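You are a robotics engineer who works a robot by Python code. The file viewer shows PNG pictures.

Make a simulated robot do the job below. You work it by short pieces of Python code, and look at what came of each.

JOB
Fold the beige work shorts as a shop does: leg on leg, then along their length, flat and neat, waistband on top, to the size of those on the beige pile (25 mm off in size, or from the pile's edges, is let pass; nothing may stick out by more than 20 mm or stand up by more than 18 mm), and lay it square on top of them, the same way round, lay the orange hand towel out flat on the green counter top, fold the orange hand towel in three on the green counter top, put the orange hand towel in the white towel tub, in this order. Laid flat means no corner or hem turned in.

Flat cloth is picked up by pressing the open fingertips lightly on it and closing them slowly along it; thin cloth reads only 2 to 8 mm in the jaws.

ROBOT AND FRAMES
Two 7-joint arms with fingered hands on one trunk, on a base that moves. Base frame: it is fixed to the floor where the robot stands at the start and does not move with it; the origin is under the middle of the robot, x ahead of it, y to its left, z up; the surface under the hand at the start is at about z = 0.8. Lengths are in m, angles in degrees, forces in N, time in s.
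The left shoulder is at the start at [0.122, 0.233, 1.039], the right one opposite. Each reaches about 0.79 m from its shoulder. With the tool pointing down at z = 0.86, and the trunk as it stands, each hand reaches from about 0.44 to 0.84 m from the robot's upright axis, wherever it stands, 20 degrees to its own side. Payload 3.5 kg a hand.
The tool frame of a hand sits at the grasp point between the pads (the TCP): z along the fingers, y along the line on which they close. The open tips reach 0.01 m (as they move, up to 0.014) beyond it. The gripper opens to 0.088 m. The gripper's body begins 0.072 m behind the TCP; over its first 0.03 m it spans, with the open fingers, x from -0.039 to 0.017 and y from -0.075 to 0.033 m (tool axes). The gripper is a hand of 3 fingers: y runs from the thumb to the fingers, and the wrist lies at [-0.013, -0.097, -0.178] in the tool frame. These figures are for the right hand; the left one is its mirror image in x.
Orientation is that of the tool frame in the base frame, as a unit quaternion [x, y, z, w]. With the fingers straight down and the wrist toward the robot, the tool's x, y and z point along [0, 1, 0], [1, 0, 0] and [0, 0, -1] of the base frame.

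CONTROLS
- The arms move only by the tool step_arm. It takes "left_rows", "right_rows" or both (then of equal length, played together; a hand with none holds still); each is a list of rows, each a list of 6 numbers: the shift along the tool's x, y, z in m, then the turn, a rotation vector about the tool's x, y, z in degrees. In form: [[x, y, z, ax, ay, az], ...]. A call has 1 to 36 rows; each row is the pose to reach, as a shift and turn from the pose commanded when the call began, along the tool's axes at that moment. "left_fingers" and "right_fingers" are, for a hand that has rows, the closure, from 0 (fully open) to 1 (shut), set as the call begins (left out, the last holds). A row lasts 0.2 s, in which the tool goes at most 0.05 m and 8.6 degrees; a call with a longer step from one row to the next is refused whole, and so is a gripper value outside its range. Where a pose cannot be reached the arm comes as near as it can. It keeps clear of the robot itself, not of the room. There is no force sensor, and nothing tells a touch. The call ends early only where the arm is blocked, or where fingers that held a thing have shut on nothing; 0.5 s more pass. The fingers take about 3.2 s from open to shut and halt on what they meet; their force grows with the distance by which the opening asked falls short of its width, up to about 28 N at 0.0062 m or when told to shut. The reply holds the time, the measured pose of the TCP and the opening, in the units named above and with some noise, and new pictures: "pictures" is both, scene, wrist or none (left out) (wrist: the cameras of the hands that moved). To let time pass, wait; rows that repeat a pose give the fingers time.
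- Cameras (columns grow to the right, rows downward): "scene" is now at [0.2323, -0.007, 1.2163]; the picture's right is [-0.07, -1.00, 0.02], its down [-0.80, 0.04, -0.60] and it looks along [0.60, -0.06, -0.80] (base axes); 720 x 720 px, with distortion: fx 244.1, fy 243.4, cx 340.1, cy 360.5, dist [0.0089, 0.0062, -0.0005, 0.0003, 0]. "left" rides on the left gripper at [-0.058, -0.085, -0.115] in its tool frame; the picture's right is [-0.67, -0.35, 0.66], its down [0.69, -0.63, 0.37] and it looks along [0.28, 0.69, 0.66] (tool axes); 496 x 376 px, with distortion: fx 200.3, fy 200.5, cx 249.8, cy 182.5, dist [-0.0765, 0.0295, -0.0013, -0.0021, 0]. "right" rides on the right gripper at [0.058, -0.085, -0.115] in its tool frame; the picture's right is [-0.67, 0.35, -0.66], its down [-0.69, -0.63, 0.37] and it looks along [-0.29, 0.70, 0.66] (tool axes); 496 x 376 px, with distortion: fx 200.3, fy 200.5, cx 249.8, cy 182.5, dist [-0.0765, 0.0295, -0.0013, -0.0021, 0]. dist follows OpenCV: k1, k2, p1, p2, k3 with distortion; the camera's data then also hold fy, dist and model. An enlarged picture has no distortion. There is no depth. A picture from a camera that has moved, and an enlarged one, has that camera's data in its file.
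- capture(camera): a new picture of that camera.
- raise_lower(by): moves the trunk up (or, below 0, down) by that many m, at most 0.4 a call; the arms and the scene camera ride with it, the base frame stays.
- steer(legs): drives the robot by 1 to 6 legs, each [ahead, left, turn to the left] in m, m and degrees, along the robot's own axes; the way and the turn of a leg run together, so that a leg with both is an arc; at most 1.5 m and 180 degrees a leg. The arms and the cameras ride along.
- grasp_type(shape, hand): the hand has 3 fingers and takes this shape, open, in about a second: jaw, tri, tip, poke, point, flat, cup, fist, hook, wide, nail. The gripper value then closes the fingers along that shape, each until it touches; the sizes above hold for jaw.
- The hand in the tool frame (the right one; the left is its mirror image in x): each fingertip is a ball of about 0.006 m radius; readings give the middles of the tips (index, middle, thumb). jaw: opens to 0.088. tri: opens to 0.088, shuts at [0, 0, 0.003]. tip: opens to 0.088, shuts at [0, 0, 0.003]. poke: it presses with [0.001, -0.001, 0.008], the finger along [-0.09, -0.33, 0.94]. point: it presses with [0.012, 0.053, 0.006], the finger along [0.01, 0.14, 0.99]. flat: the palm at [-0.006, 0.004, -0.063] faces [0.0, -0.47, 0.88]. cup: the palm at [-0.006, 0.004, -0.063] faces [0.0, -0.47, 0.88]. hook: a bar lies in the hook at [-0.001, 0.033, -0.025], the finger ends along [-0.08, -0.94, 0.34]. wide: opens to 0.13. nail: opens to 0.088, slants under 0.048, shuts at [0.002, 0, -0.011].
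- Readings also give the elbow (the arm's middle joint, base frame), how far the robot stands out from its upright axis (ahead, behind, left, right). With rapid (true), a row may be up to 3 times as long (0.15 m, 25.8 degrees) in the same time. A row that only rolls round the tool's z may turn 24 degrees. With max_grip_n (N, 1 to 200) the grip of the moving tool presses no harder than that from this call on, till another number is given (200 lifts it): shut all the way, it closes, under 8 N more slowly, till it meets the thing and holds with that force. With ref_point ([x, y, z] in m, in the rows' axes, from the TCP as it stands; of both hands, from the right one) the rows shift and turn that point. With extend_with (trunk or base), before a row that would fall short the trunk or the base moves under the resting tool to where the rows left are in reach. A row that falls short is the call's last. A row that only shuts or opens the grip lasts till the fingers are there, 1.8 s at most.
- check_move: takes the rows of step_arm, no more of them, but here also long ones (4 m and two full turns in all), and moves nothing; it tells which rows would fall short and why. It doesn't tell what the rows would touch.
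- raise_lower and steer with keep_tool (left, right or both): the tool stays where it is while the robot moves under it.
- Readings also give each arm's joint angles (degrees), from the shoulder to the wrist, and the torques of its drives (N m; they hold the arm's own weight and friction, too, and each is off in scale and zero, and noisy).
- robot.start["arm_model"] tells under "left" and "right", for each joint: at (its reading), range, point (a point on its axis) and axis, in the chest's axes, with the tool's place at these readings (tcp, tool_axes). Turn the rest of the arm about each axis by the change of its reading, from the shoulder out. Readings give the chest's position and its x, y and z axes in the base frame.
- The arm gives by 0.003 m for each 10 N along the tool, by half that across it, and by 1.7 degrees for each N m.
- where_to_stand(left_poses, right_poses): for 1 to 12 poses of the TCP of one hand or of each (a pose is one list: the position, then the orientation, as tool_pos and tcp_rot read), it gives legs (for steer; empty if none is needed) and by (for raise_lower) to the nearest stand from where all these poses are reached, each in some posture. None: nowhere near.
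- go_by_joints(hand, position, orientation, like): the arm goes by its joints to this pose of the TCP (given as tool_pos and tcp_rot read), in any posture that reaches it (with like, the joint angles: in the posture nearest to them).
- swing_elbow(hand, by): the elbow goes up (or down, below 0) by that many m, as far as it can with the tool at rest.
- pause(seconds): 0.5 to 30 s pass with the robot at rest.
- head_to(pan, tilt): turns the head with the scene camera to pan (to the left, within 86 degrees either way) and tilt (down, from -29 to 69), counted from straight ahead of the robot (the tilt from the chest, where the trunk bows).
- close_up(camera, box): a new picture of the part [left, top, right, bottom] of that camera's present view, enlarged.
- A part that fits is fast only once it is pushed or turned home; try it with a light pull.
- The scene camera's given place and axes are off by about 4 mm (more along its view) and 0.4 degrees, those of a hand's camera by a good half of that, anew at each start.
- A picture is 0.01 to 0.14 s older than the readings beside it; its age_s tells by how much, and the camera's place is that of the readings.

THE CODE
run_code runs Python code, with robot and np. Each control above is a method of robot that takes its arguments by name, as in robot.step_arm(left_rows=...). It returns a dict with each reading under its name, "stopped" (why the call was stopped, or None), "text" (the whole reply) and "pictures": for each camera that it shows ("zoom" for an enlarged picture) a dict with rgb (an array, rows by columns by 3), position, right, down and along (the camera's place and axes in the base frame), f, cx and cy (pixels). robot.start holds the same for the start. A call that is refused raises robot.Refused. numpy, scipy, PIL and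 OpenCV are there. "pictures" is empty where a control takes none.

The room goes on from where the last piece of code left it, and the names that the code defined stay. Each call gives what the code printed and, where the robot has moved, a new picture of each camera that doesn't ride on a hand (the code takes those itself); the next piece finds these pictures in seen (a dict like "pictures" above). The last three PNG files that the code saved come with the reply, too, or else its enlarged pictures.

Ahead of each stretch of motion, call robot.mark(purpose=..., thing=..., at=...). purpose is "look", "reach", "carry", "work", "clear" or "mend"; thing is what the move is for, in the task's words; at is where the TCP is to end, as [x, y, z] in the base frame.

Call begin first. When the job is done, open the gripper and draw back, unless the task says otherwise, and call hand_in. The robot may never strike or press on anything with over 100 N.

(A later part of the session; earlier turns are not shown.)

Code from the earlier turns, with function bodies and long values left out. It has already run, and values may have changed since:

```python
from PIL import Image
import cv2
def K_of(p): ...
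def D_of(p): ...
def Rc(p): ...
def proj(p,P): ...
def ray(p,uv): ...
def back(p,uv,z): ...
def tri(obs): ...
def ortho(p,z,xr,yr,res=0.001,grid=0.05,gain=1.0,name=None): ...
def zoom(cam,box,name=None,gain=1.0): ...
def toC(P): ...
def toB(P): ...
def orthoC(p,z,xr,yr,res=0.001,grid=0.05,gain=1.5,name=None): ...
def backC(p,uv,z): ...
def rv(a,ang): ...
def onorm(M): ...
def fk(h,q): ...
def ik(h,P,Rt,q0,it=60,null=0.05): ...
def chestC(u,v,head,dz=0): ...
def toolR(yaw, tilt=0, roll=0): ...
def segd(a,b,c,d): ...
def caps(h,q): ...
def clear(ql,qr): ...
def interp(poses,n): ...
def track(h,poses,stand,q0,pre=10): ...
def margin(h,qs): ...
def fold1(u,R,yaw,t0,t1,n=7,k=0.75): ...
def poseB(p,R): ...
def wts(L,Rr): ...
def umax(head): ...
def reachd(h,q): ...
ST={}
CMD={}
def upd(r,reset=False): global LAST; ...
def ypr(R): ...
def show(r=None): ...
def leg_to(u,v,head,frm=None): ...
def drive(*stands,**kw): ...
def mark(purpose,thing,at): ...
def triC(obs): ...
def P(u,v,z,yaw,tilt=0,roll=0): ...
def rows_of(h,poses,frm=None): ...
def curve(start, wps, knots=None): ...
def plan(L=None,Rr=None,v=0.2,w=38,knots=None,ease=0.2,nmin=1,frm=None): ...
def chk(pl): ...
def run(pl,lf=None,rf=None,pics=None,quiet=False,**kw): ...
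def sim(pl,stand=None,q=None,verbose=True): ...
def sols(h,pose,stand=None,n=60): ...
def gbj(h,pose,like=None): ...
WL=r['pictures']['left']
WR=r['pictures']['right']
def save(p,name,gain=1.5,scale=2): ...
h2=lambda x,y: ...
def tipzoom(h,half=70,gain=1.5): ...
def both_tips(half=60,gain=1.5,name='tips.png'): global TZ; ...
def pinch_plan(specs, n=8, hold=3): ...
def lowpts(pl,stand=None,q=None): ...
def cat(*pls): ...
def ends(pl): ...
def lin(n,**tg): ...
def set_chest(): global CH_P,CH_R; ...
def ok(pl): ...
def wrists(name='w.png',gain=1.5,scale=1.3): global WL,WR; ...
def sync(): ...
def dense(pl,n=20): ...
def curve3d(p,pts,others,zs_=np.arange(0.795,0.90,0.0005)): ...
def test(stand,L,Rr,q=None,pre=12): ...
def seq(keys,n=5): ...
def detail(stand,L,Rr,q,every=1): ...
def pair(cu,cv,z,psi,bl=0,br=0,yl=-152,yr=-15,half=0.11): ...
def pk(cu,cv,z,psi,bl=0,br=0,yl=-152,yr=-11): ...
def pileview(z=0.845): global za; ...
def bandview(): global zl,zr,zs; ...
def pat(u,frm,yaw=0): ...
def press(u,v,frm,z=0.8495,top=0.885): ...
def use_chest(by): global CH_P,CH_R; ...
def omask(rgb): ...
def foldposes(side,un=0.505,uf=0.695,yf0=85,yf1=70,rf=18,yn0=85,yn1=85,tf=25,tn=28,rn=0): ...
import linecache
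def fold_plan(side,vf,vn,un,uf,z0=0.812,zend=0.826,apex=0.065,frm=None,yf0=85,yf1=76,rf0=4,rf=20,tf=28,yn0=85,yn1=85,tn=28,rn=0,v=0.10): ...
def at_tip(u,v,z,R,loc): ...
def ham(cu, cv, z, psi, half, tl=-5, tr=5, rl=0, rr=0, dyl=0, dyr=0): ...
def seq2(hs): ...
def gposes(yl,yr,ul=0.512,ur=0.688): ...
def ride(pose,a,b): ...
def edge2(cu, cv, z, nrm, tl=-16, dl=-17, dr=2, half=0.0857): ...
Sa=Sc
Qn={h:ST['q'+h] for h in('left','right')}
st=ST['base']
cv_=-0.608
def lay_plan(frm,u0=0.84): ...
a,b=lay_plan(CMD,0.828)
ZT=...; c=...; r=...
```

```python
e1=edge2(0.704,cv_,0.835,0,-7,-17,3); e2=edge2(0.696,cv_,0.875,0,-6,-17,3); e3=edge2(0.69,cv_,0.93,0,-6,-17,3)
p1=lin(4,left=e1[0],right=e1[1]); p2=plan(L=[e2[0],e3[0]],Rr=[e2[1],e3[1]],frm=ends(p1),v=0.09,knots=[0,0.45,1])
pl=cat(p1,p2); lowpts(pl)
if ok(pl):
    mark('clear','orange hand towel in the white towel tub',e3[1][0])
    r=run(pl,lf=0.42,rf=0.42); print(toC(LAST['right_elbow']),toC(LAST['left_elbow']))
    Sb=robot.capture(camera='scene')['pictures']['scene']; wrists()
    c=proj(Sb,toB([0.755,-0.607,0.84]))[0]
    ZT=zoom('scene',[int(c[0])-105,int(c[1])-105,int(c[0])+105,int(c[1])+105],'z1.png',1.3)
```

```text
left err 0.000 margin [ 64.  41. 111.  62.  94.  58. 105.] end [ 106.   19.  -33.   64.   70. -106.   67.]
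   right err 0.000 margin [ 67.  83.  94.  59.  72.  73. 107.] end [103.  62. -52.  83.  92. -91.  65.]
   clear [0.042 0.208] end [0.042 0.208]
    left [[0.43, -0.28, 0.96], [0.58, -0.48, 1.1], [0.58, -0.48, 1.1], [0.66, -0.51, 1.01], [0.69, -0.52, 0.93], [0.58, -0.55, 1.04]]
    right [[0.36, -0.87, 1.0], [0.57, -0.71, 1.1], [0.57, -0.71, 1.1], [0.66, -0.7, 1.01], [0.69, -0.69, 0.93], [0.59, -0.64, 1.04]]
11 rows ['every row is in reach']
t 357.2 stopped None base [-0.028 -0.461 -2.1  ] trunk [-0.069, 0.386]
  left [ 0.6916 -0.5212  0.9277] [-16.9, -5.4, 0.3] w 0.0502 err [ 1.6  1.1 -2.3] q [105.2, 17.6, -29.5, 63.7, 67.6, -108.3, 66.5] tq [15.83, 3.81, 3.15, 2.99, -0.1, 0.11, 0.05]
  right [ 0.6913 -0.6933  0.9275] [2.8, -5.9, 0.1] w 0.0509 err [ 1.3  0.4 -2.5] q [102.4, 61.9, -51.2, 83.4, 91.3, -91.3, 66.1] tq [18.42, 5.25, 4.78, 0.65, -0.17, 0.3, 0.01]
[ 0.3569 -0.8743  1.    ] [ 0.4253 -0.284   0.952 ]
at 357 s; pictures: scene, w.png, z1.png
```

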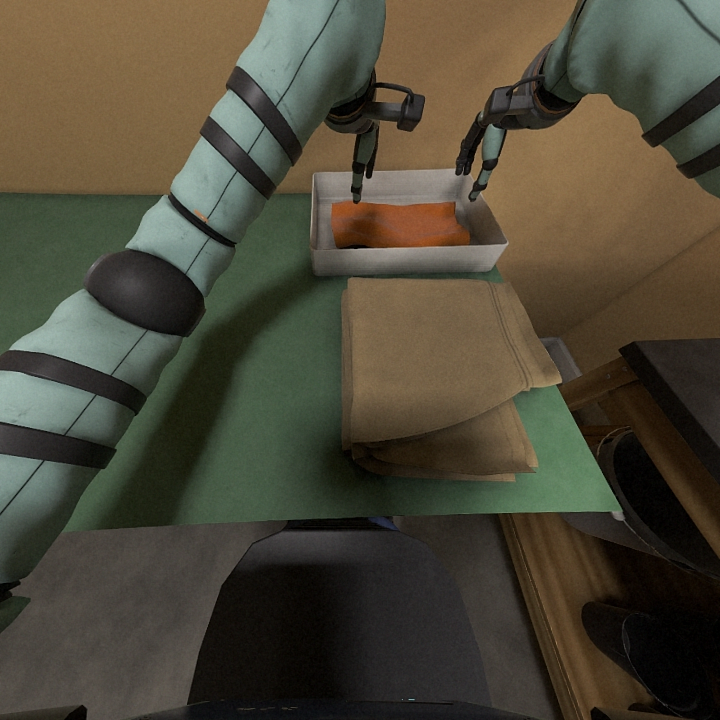

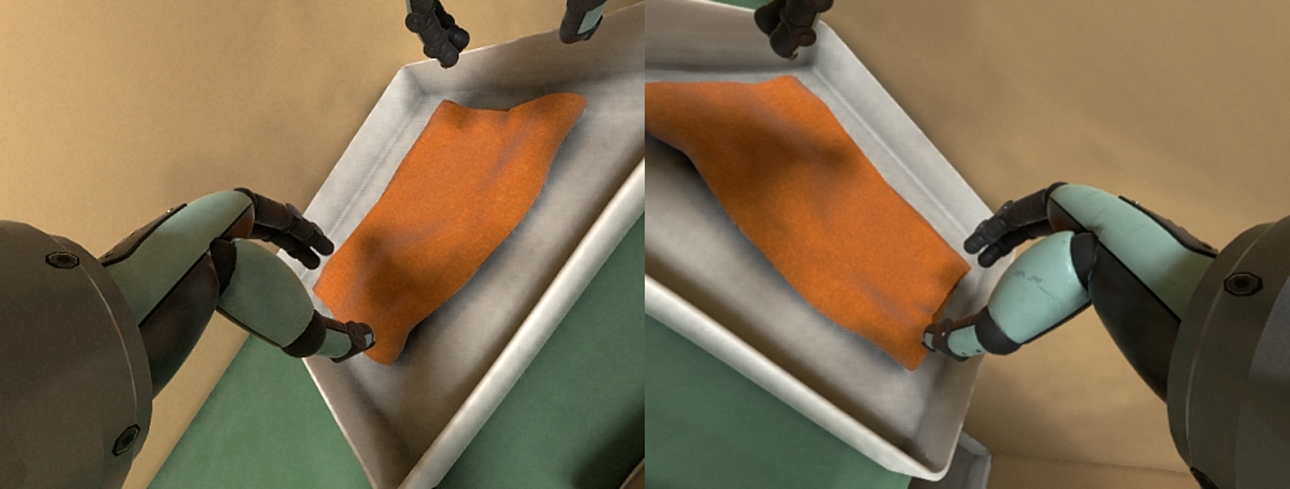

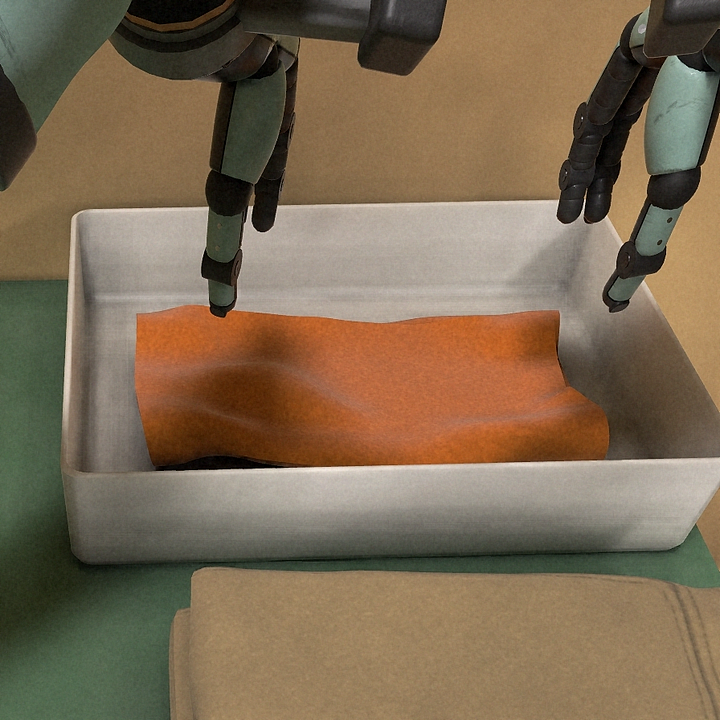

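```python
wrists()
ZL=zoom('left',[215,55,475,300]); ZR=zoom('right',[0,45,275,300])
Image.fromarray(np.clip(np.hstack([cv2.resize(x['rgb'],None,fx=1.5,fy=1.5,interpolation=cv2.INTER_CUBIC) for x in(ZL,ZR)])*1.4,0,255).astype(np.uint8)).save('z2.png')
a=orthoC(ZT,0.822,(0.62,0.90),(-0.80,-0.42),res=0.0007,grid=0.05); b=orthoC(WL,0.822,(0.62,0.90),(-0.80,-0.42),res=0.0007,grid=0.05); c=orthoC(WR,0.822,(0.62,0.90),(-0.80,-0.42),res=0.0007,grid=0.05)
Image.fromarray(np.hstack([a,b,c])).save('o.png')
ZT2=zoom('scene',[322,165,482,285],'z1.png',1.6)
```

```text
at 357 s; pictures: z2.png, o.png, z1.png
```

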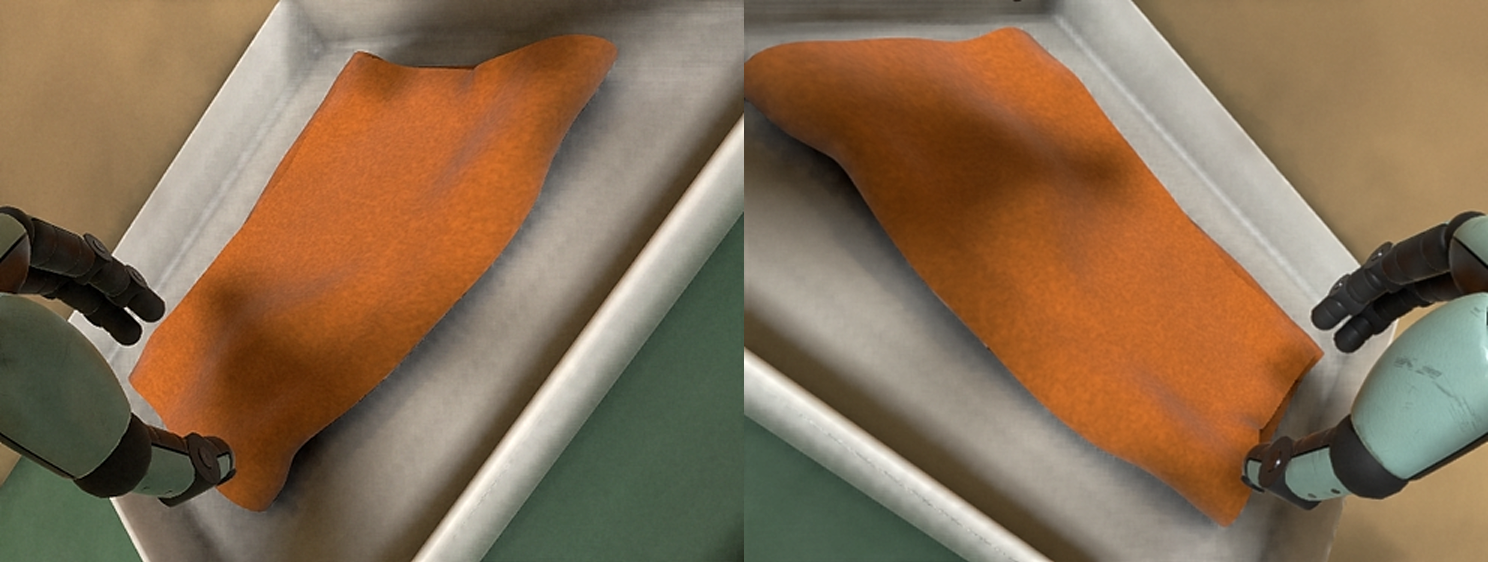

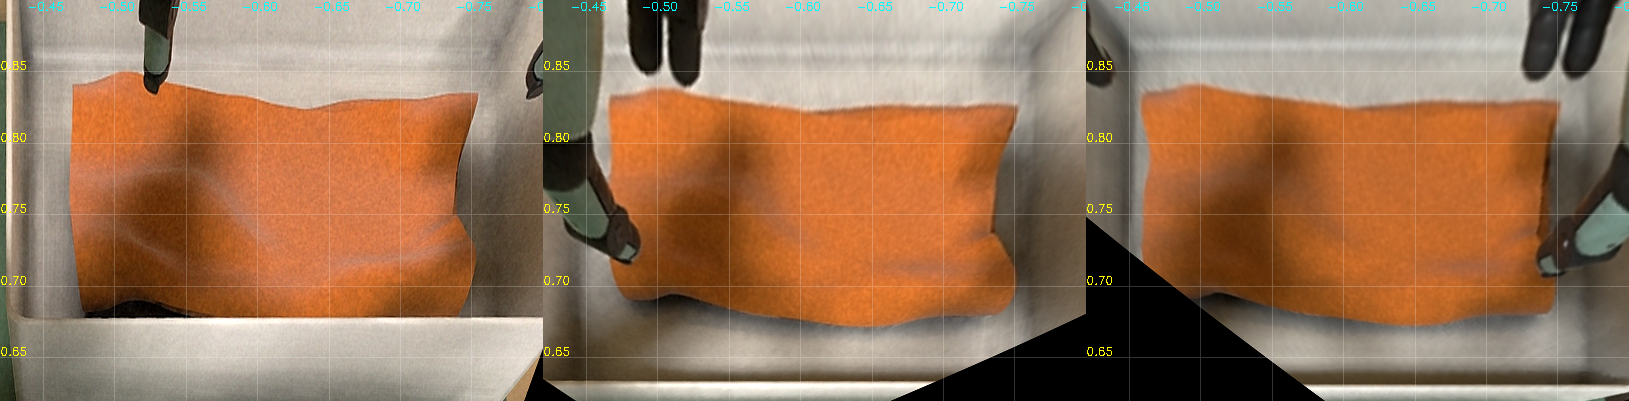

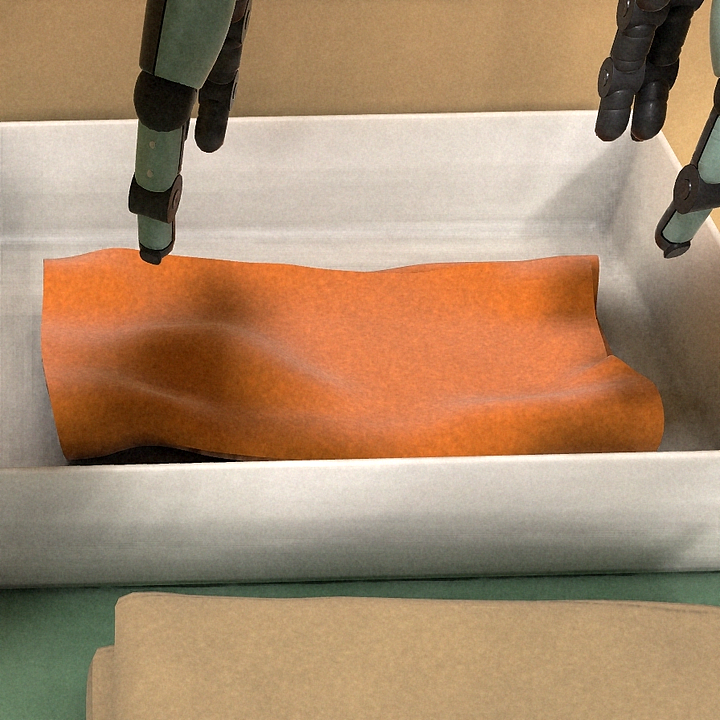

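```python
from scipy import ndimage as ndi
def zooms(cam,boxes): return [zoom(cam,b) for b in boxes]
us=np.arange(0.665,0.85,0.0007); vs_=np.arange(-0.455,-0.765,-0.0007)
UU,VV=np.meshgrid(us[::-1],vs_,indexing='ij')
def samp(p,z):
    Pb=toB(np.stack([UU.ravel(),VV.ravel(),np.full(UU.size,z)],1)) if toB(np.zeros((2,3))).shape==(2,3) else None
    uv=proj(p,Pb).astype(np.float32)
    g=p['rgb'][...,0].astype(np.float32)+p['rgb'][...,1]
    return cv2.remap(g,uv[:,0].reshape(UU.shape),uv[:,1].reshape(UU.shape),cv2.INTER_LINEAR)
def hp(a):
    a=np.log(a+5); return ndi.gaussian_filter(a,1.2)-ndi.gaussian_filter(a,5)
ZL=zoom('left',[235,60,460,290]); ZR=zoom('right',[0,50,260,295])
zs=np.arange(0.805,0.86,0.001); sc=[]
for zz in zs:
    A,B,C=[hp(samp(p,zz)) for p in(ZL,ZR,ZT2)]
    def ncc(A,B,s=11): return ndi.gaussian_filter(A*B,s)/np.sqrt(ndi.gaussian_filter(A*A,s)*ndi.gaussian_filter(B*B,s)+1e-12)
    sc.append((ncc(A,B),ncc(A,C),ncc(B,C)))
sc=np.array(sc); tot=sc.sum(1); H=zs[tot.argmax(0)]; Q=tot.max(0)/3
np.set_printoptions(linewidth=200)
iu=np.arange(20,len(us),22); iv=np.arange(25,len(vs_),36)
print('v',vs_[iv].round(2))
for i in iu: print(round(UU[i,0],3),((H[i,iv]-0.8)*1000).round().astype(int),Q[i,iv].round(1))
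ZP=zoom('scene',[325,260,575,510],'z1.png',1.6)
```

```text
v [-0.47 -0.5  -0.52 -0.55 -0.57 -0.6  -0.62 -0.65 -0.67 -0.7  -0.72 -0.75]
0.836 [49 50 12  8  5 35 23 22 40 40 40 23] [0.3 0.1 0.2 0.3 0.2 0.1 0.  0.2 0.3 0.1 0.1 0.1]
0.82 [50 51 53  8 29 28 23 23 29 25  5 23] [0.3 0.1 0.1 0.2 0.1 0.1 0.  0.2 0.2 0.1 0.1 0.6]
0.805 [43  5 24 25 23 28 23 23 29 17 22 23] [0.3 0.1 0.3 0.4 0.2 0.1 0.2 0.2 0.3 0.2 0.3 0.7]
0.79 [41 26 26 25 23 22 21 22 21 22 17 15] [0.4 0.3 0.4 0.5 0.3 0.3 0.2 0.3 0.2 0.3 0.4 0.7]
0.774 [43 26 28 30 25 22 21 21 21 21 16 15] [0.4 0.2 0.2 0.5 0.2 0.3 0.3 0.3 0.3 0.3 0.5 0.6]
0.759 [46 51 31 30 38 22 21 21 21 21 18 17] [0.2 0.1 0.3 0.3 0.1 0.3 0.3 0.3 0.2 0.3 0.4 0.3]
0.743 [48 31 32 35 32 22 21 21 21 22 15 17] [0.1 0.2 0.5 0.4 0.2 0.3 0.2 0.2 0.2 0.3 0.2 0. ]
0.728 [48 43 29 26 32 22 22 15 15 23 17 26] [0.3 0.1 0.3 0.5 0.3 0.2 0.3 0.2 0.2 0.3 0.3 0. ]
0.713 [49 14 18 27 26 25 22 16 31 33 42 19] [0.2 0.5 0.7 0.5 0.4 0.3 0.3 0.2 0.3 0.2 0.1 0.2]
0.697 [50 13 18 18 26 26 18 16 32 26 15 19] [0.1 0.4 0.7 0.6 0.5 0.4 0.4 0.2 0.3 0.3 0.2 0.1]
0.682 [20 14 17 18 25 28 19 17 29 27 25 20] [0.  0.2 0.4 0.6 0.4 0.5 0.4 0.4 0.7 0.7 0.4 0.1]
0.666 [44 51 43 19 28 28 19 35 29 29 27 55] [0.1 0.1 0.2 0.4 0.5 0.6 0.4 0.4 0.8 0.7 0.3 0.1]
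at 357 s; pictures: z1.png
```

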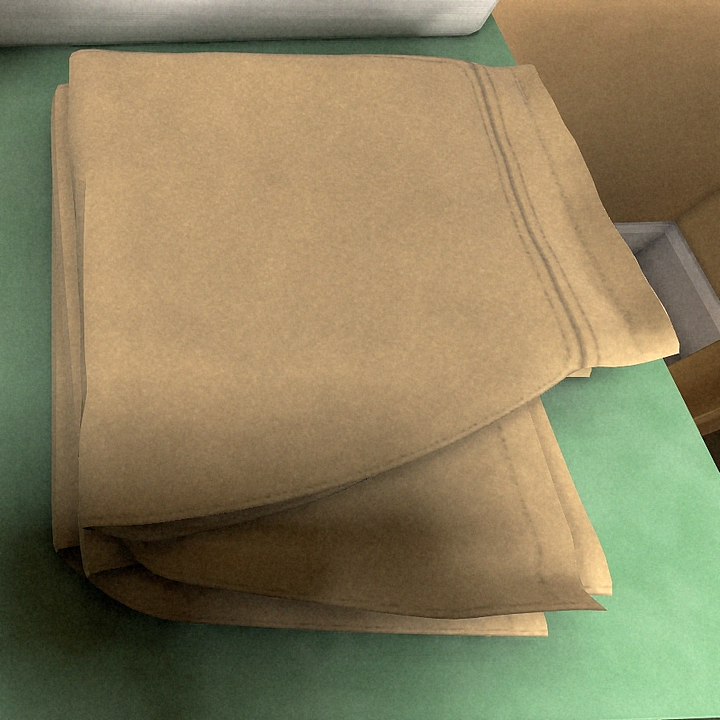

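```python
for nm,uv,zz in[('waist near',(679,353),(0.84,0.85,0.86,0.87)),('waist far',(533,66),(0.84,0.85,0.86)),('top hem corner',(606,609),(0.825,0.83,0.835)),('hem2',(612,595),(0.825,0.83)),('pile corner',(547,634),(0.805,0.81)),('pile waist',(590,376),(0.81,0.82,0.825)),('fold near',(82,528),(0.84,0.85)),('fold far',(72,52),(0.84,0.85)),('pile NL',(54,548),(0.81,0.82)),('pile FL',(55,88),(0.81,0.82))]:
    print(nm,[backC(ZP,[uv],z)[0].round(3).tolist() for z in zz])
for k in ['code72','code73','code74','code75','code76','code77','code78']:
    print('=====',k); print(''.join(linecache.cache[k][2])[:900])
zoom('scene',[470,330,580,440],'z1.png',1.6);
```

```text
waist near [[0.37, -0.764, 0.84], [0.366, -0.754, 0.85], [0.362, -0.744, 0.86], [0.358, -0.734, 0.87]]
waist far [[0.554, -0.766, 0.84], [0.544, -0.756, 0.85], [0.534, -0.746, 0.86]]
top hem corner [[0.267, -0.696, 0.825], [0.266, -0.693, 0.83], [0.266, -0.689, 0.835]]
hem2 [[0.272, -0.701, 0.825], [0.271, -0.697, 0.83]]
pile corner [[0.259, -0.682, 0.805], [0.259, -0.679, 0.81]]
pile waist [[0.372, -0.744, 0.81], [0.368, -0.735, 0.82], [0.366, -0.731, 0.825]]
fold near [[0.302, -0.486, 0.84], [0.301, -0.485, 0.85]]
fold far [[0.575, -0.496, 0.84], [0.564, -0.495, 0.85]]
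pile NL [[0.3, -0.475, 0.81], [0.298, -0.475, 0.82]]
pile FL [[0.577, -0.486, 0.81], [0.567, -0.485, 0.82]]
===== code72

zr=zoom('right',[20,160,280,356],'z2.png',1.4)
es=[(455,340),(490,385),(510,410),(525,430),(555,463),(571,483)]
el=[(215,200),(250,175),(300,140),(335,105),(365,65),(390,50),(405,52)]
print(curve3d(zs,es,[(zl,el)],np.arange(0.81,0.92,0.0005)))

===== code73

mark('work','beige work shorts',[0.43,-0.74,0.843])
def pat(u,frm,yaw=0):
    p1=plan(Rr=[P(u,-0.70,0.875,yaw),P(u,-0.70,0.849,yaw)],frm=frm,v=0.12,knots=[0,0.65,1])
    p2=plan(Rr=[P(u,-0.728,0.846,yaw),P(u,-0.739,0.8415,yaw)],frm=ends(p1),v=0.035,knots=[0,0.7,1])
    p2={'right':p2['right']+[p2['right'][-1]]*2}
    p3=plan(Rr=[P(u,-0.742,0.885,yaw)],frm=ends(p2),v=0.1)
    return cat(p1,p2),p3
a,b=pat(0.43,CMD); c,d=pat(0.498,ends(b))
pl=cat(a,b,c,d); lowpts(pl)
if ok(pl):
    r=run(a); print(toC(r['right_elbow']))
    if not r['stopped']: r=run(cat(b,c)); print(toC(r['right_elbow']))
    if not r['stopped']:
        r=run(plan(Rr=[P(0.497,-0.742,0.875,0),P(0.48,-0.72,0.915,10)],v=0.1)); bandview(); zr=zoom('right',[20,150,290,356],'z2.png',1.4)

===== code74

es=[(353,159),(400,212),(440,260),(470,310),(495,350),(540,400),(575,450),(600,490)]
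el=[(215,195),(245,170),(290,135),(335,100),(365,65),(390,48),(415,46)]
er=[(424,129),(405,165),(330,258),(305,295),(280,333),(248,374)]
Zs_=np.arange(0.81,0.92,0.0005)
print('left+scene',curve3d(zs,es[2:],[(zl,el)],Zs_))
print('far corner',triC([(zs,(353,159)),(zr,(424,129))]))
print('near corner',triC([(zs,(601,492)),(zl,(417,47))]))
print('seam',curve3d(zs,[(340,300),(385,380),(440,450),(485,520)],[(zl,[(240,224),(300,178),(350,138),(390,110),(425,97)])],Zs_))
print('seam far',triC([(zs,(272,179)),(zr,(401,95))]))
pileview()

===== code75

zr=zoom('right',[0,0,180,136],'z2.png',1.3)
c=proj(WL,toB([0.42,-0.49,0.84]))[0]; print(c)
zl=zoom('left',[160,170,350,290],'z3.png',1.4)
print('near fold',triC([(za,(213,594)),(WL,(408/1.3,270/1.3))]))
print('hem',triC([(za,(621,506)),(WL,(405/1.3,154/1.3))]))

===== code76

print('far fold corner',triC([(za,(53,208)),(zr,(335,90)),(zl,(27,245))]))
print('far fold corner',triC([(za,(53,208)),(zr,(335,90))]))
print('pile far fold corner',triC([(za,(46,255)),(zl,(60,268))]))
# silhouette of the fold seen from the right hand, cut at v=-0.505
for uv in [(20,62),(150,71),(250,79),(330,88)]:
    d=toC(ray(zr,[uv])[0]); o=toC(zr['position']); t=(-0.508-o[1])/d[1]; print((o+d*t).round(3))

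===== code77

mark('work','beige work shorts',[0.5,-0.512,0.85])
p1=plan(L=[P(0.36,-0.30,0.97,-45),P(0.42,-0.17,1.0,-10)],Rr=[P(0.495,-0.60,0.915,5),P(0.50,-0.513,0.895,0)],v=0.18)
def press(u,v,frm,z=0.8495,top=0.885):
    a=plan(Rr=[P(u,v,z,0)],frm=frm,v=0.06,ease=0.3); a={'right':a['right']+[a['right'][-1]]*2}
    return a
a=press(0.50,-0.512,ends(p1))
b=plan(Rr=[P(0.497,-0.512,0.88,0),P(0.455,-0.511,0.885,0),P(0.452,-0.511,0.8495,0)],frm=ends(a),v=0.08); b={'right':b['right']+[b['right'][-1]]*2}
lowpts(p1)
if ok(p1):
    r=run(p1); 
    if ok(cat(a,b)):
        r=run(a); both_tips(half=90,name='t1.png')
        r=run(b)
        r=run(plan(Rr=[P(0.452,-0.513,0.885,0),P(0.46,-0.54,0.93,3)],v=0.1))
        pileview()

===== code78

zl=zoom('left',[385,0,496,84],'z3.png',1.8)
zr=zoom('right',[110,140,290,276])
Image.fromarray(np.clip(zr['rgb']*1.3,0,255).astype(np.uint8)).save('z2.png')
at 357 s; pictures: z1.png
```

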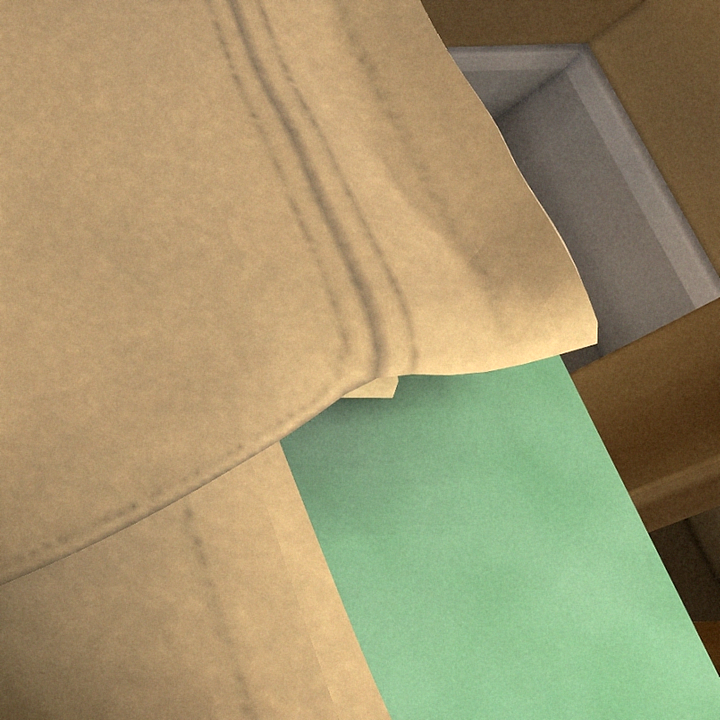

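```python
pl=plan(L=[P(0.63,-0.40,1.02,-15,-8)],Rr=[P(0.645,-0.63,1.02,8,-8)],v=0.15); lowpts(pl)
if ok(pl):
    mark('clear','orange hand towel in the white towel tub',[0.645,-0.63,1.02])
    r=run(pl,lf=0,rf=0); print(toC(LAST['right_elbow']),toC(LAST['left_elbow']))
    wrists()
    zoom('scene',[290,140,590,500],'z1.png',1.4)
```

```text
left err 0.000 margin [ 65.  42. 118.  54.  67.  33.  87.] end [ 105.   40.  -26.   90.   97. -131.   85.]
   right err 0.000 margin [55. 83. 95. 56. 62. 62. 98.] end [ 115.   60.  -52.   88.  102. -102.   74.]
   clear [0.046 0.191] end [0.108 0.191]
    left [[0.43, -0.17, 0.98], [0.51, -0.36, 1.19], [0.51, -0.36, 1.19], [0.6, -0.38, 1.1], [0.63, -0.4, 1.02], [0.52, -0.43, 1.13]]
    right [[0.36, -0.85, 1.05], [0.52, -0.66, 1.19], [0.52, -0.66, 1.19], [0.61, -0.64, 1.1], [0.64, -0.63, 1.02], [0.53, -0.59, 1.13]]
7 rows ['every row is in reach']
t 359.8 stopped None base [-0.028 -0.461 -2.1  ] trunk [-0.069, 0.386]
  left [ 0.6321 -0.3991  1.0185] [-15.2, -7.4, 0.1] w 0.0876 err [ 2.1  0.9 -1.5] q [103.2, 36.6, -22.6, 89.2, 96.0, -135.1, 85.1] tq [13.63, 3.56, 3.84, 0.82, -0.09, 0.05, 0.01]
  right [ 0.647  -0.6295  1.0179] [8.0, -7.6, -0.1] w 0.0813 err [ 2.   0.5 -2.1] q [114.3, 59.9, -51.2, 87.6, 101.5, -102.8, 73.8] tq [18.81, 3.24, 4.71, -0.41, -0.15, 0.24, -0.03]
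[ 0.3623 -0.8512  1.048 ] [ 0.426  -0.1835  0.974 ]
at 361 s; pictures: scene, w.png, z1.png
```

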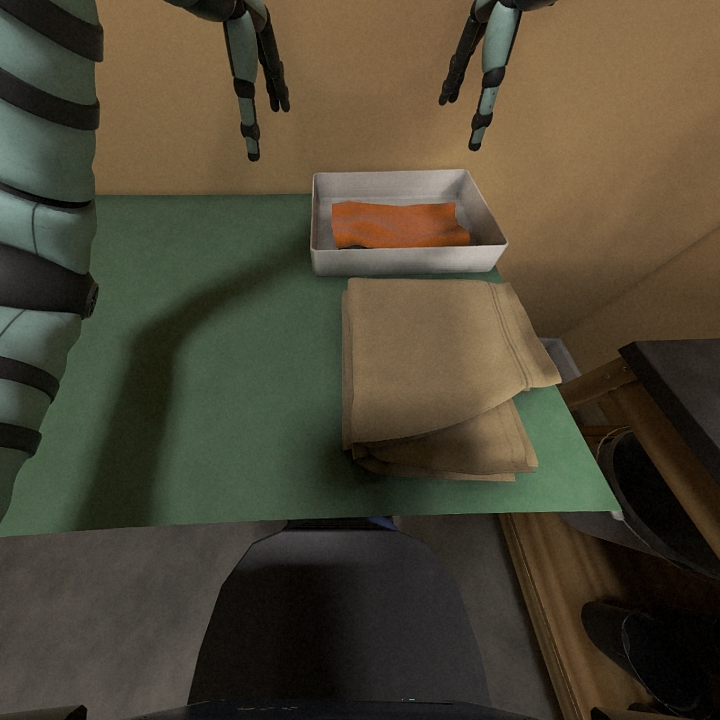

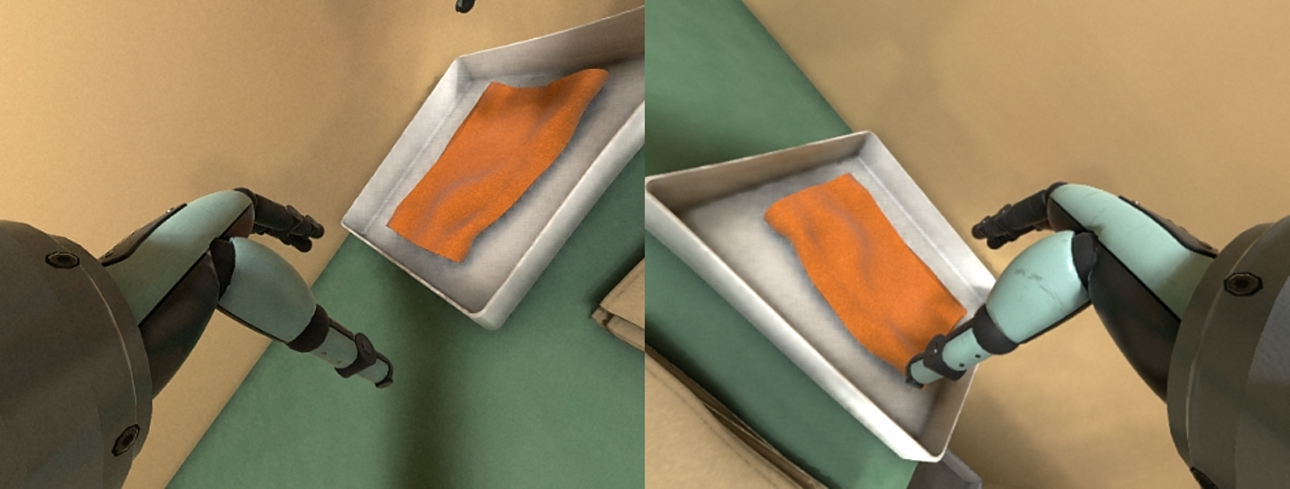

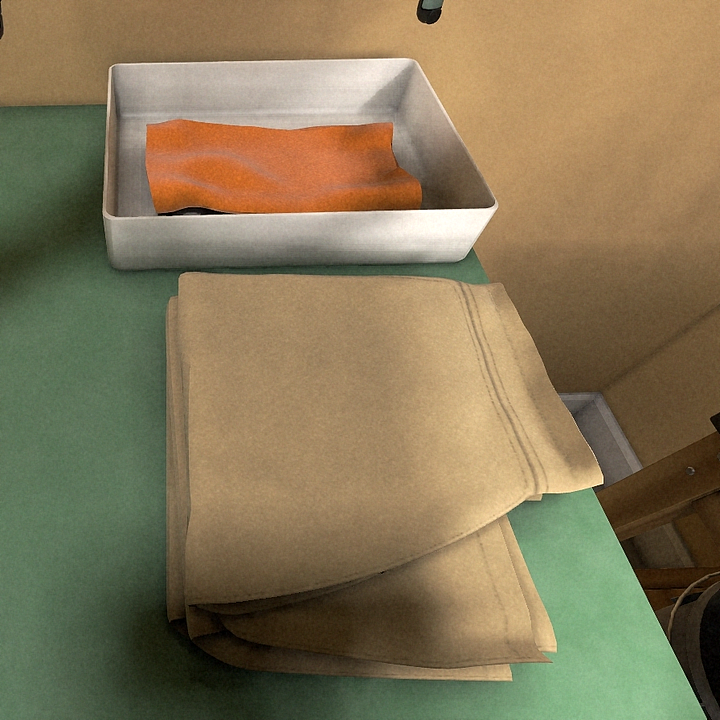

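Request:
hand_in()

```text
Handed in.
```

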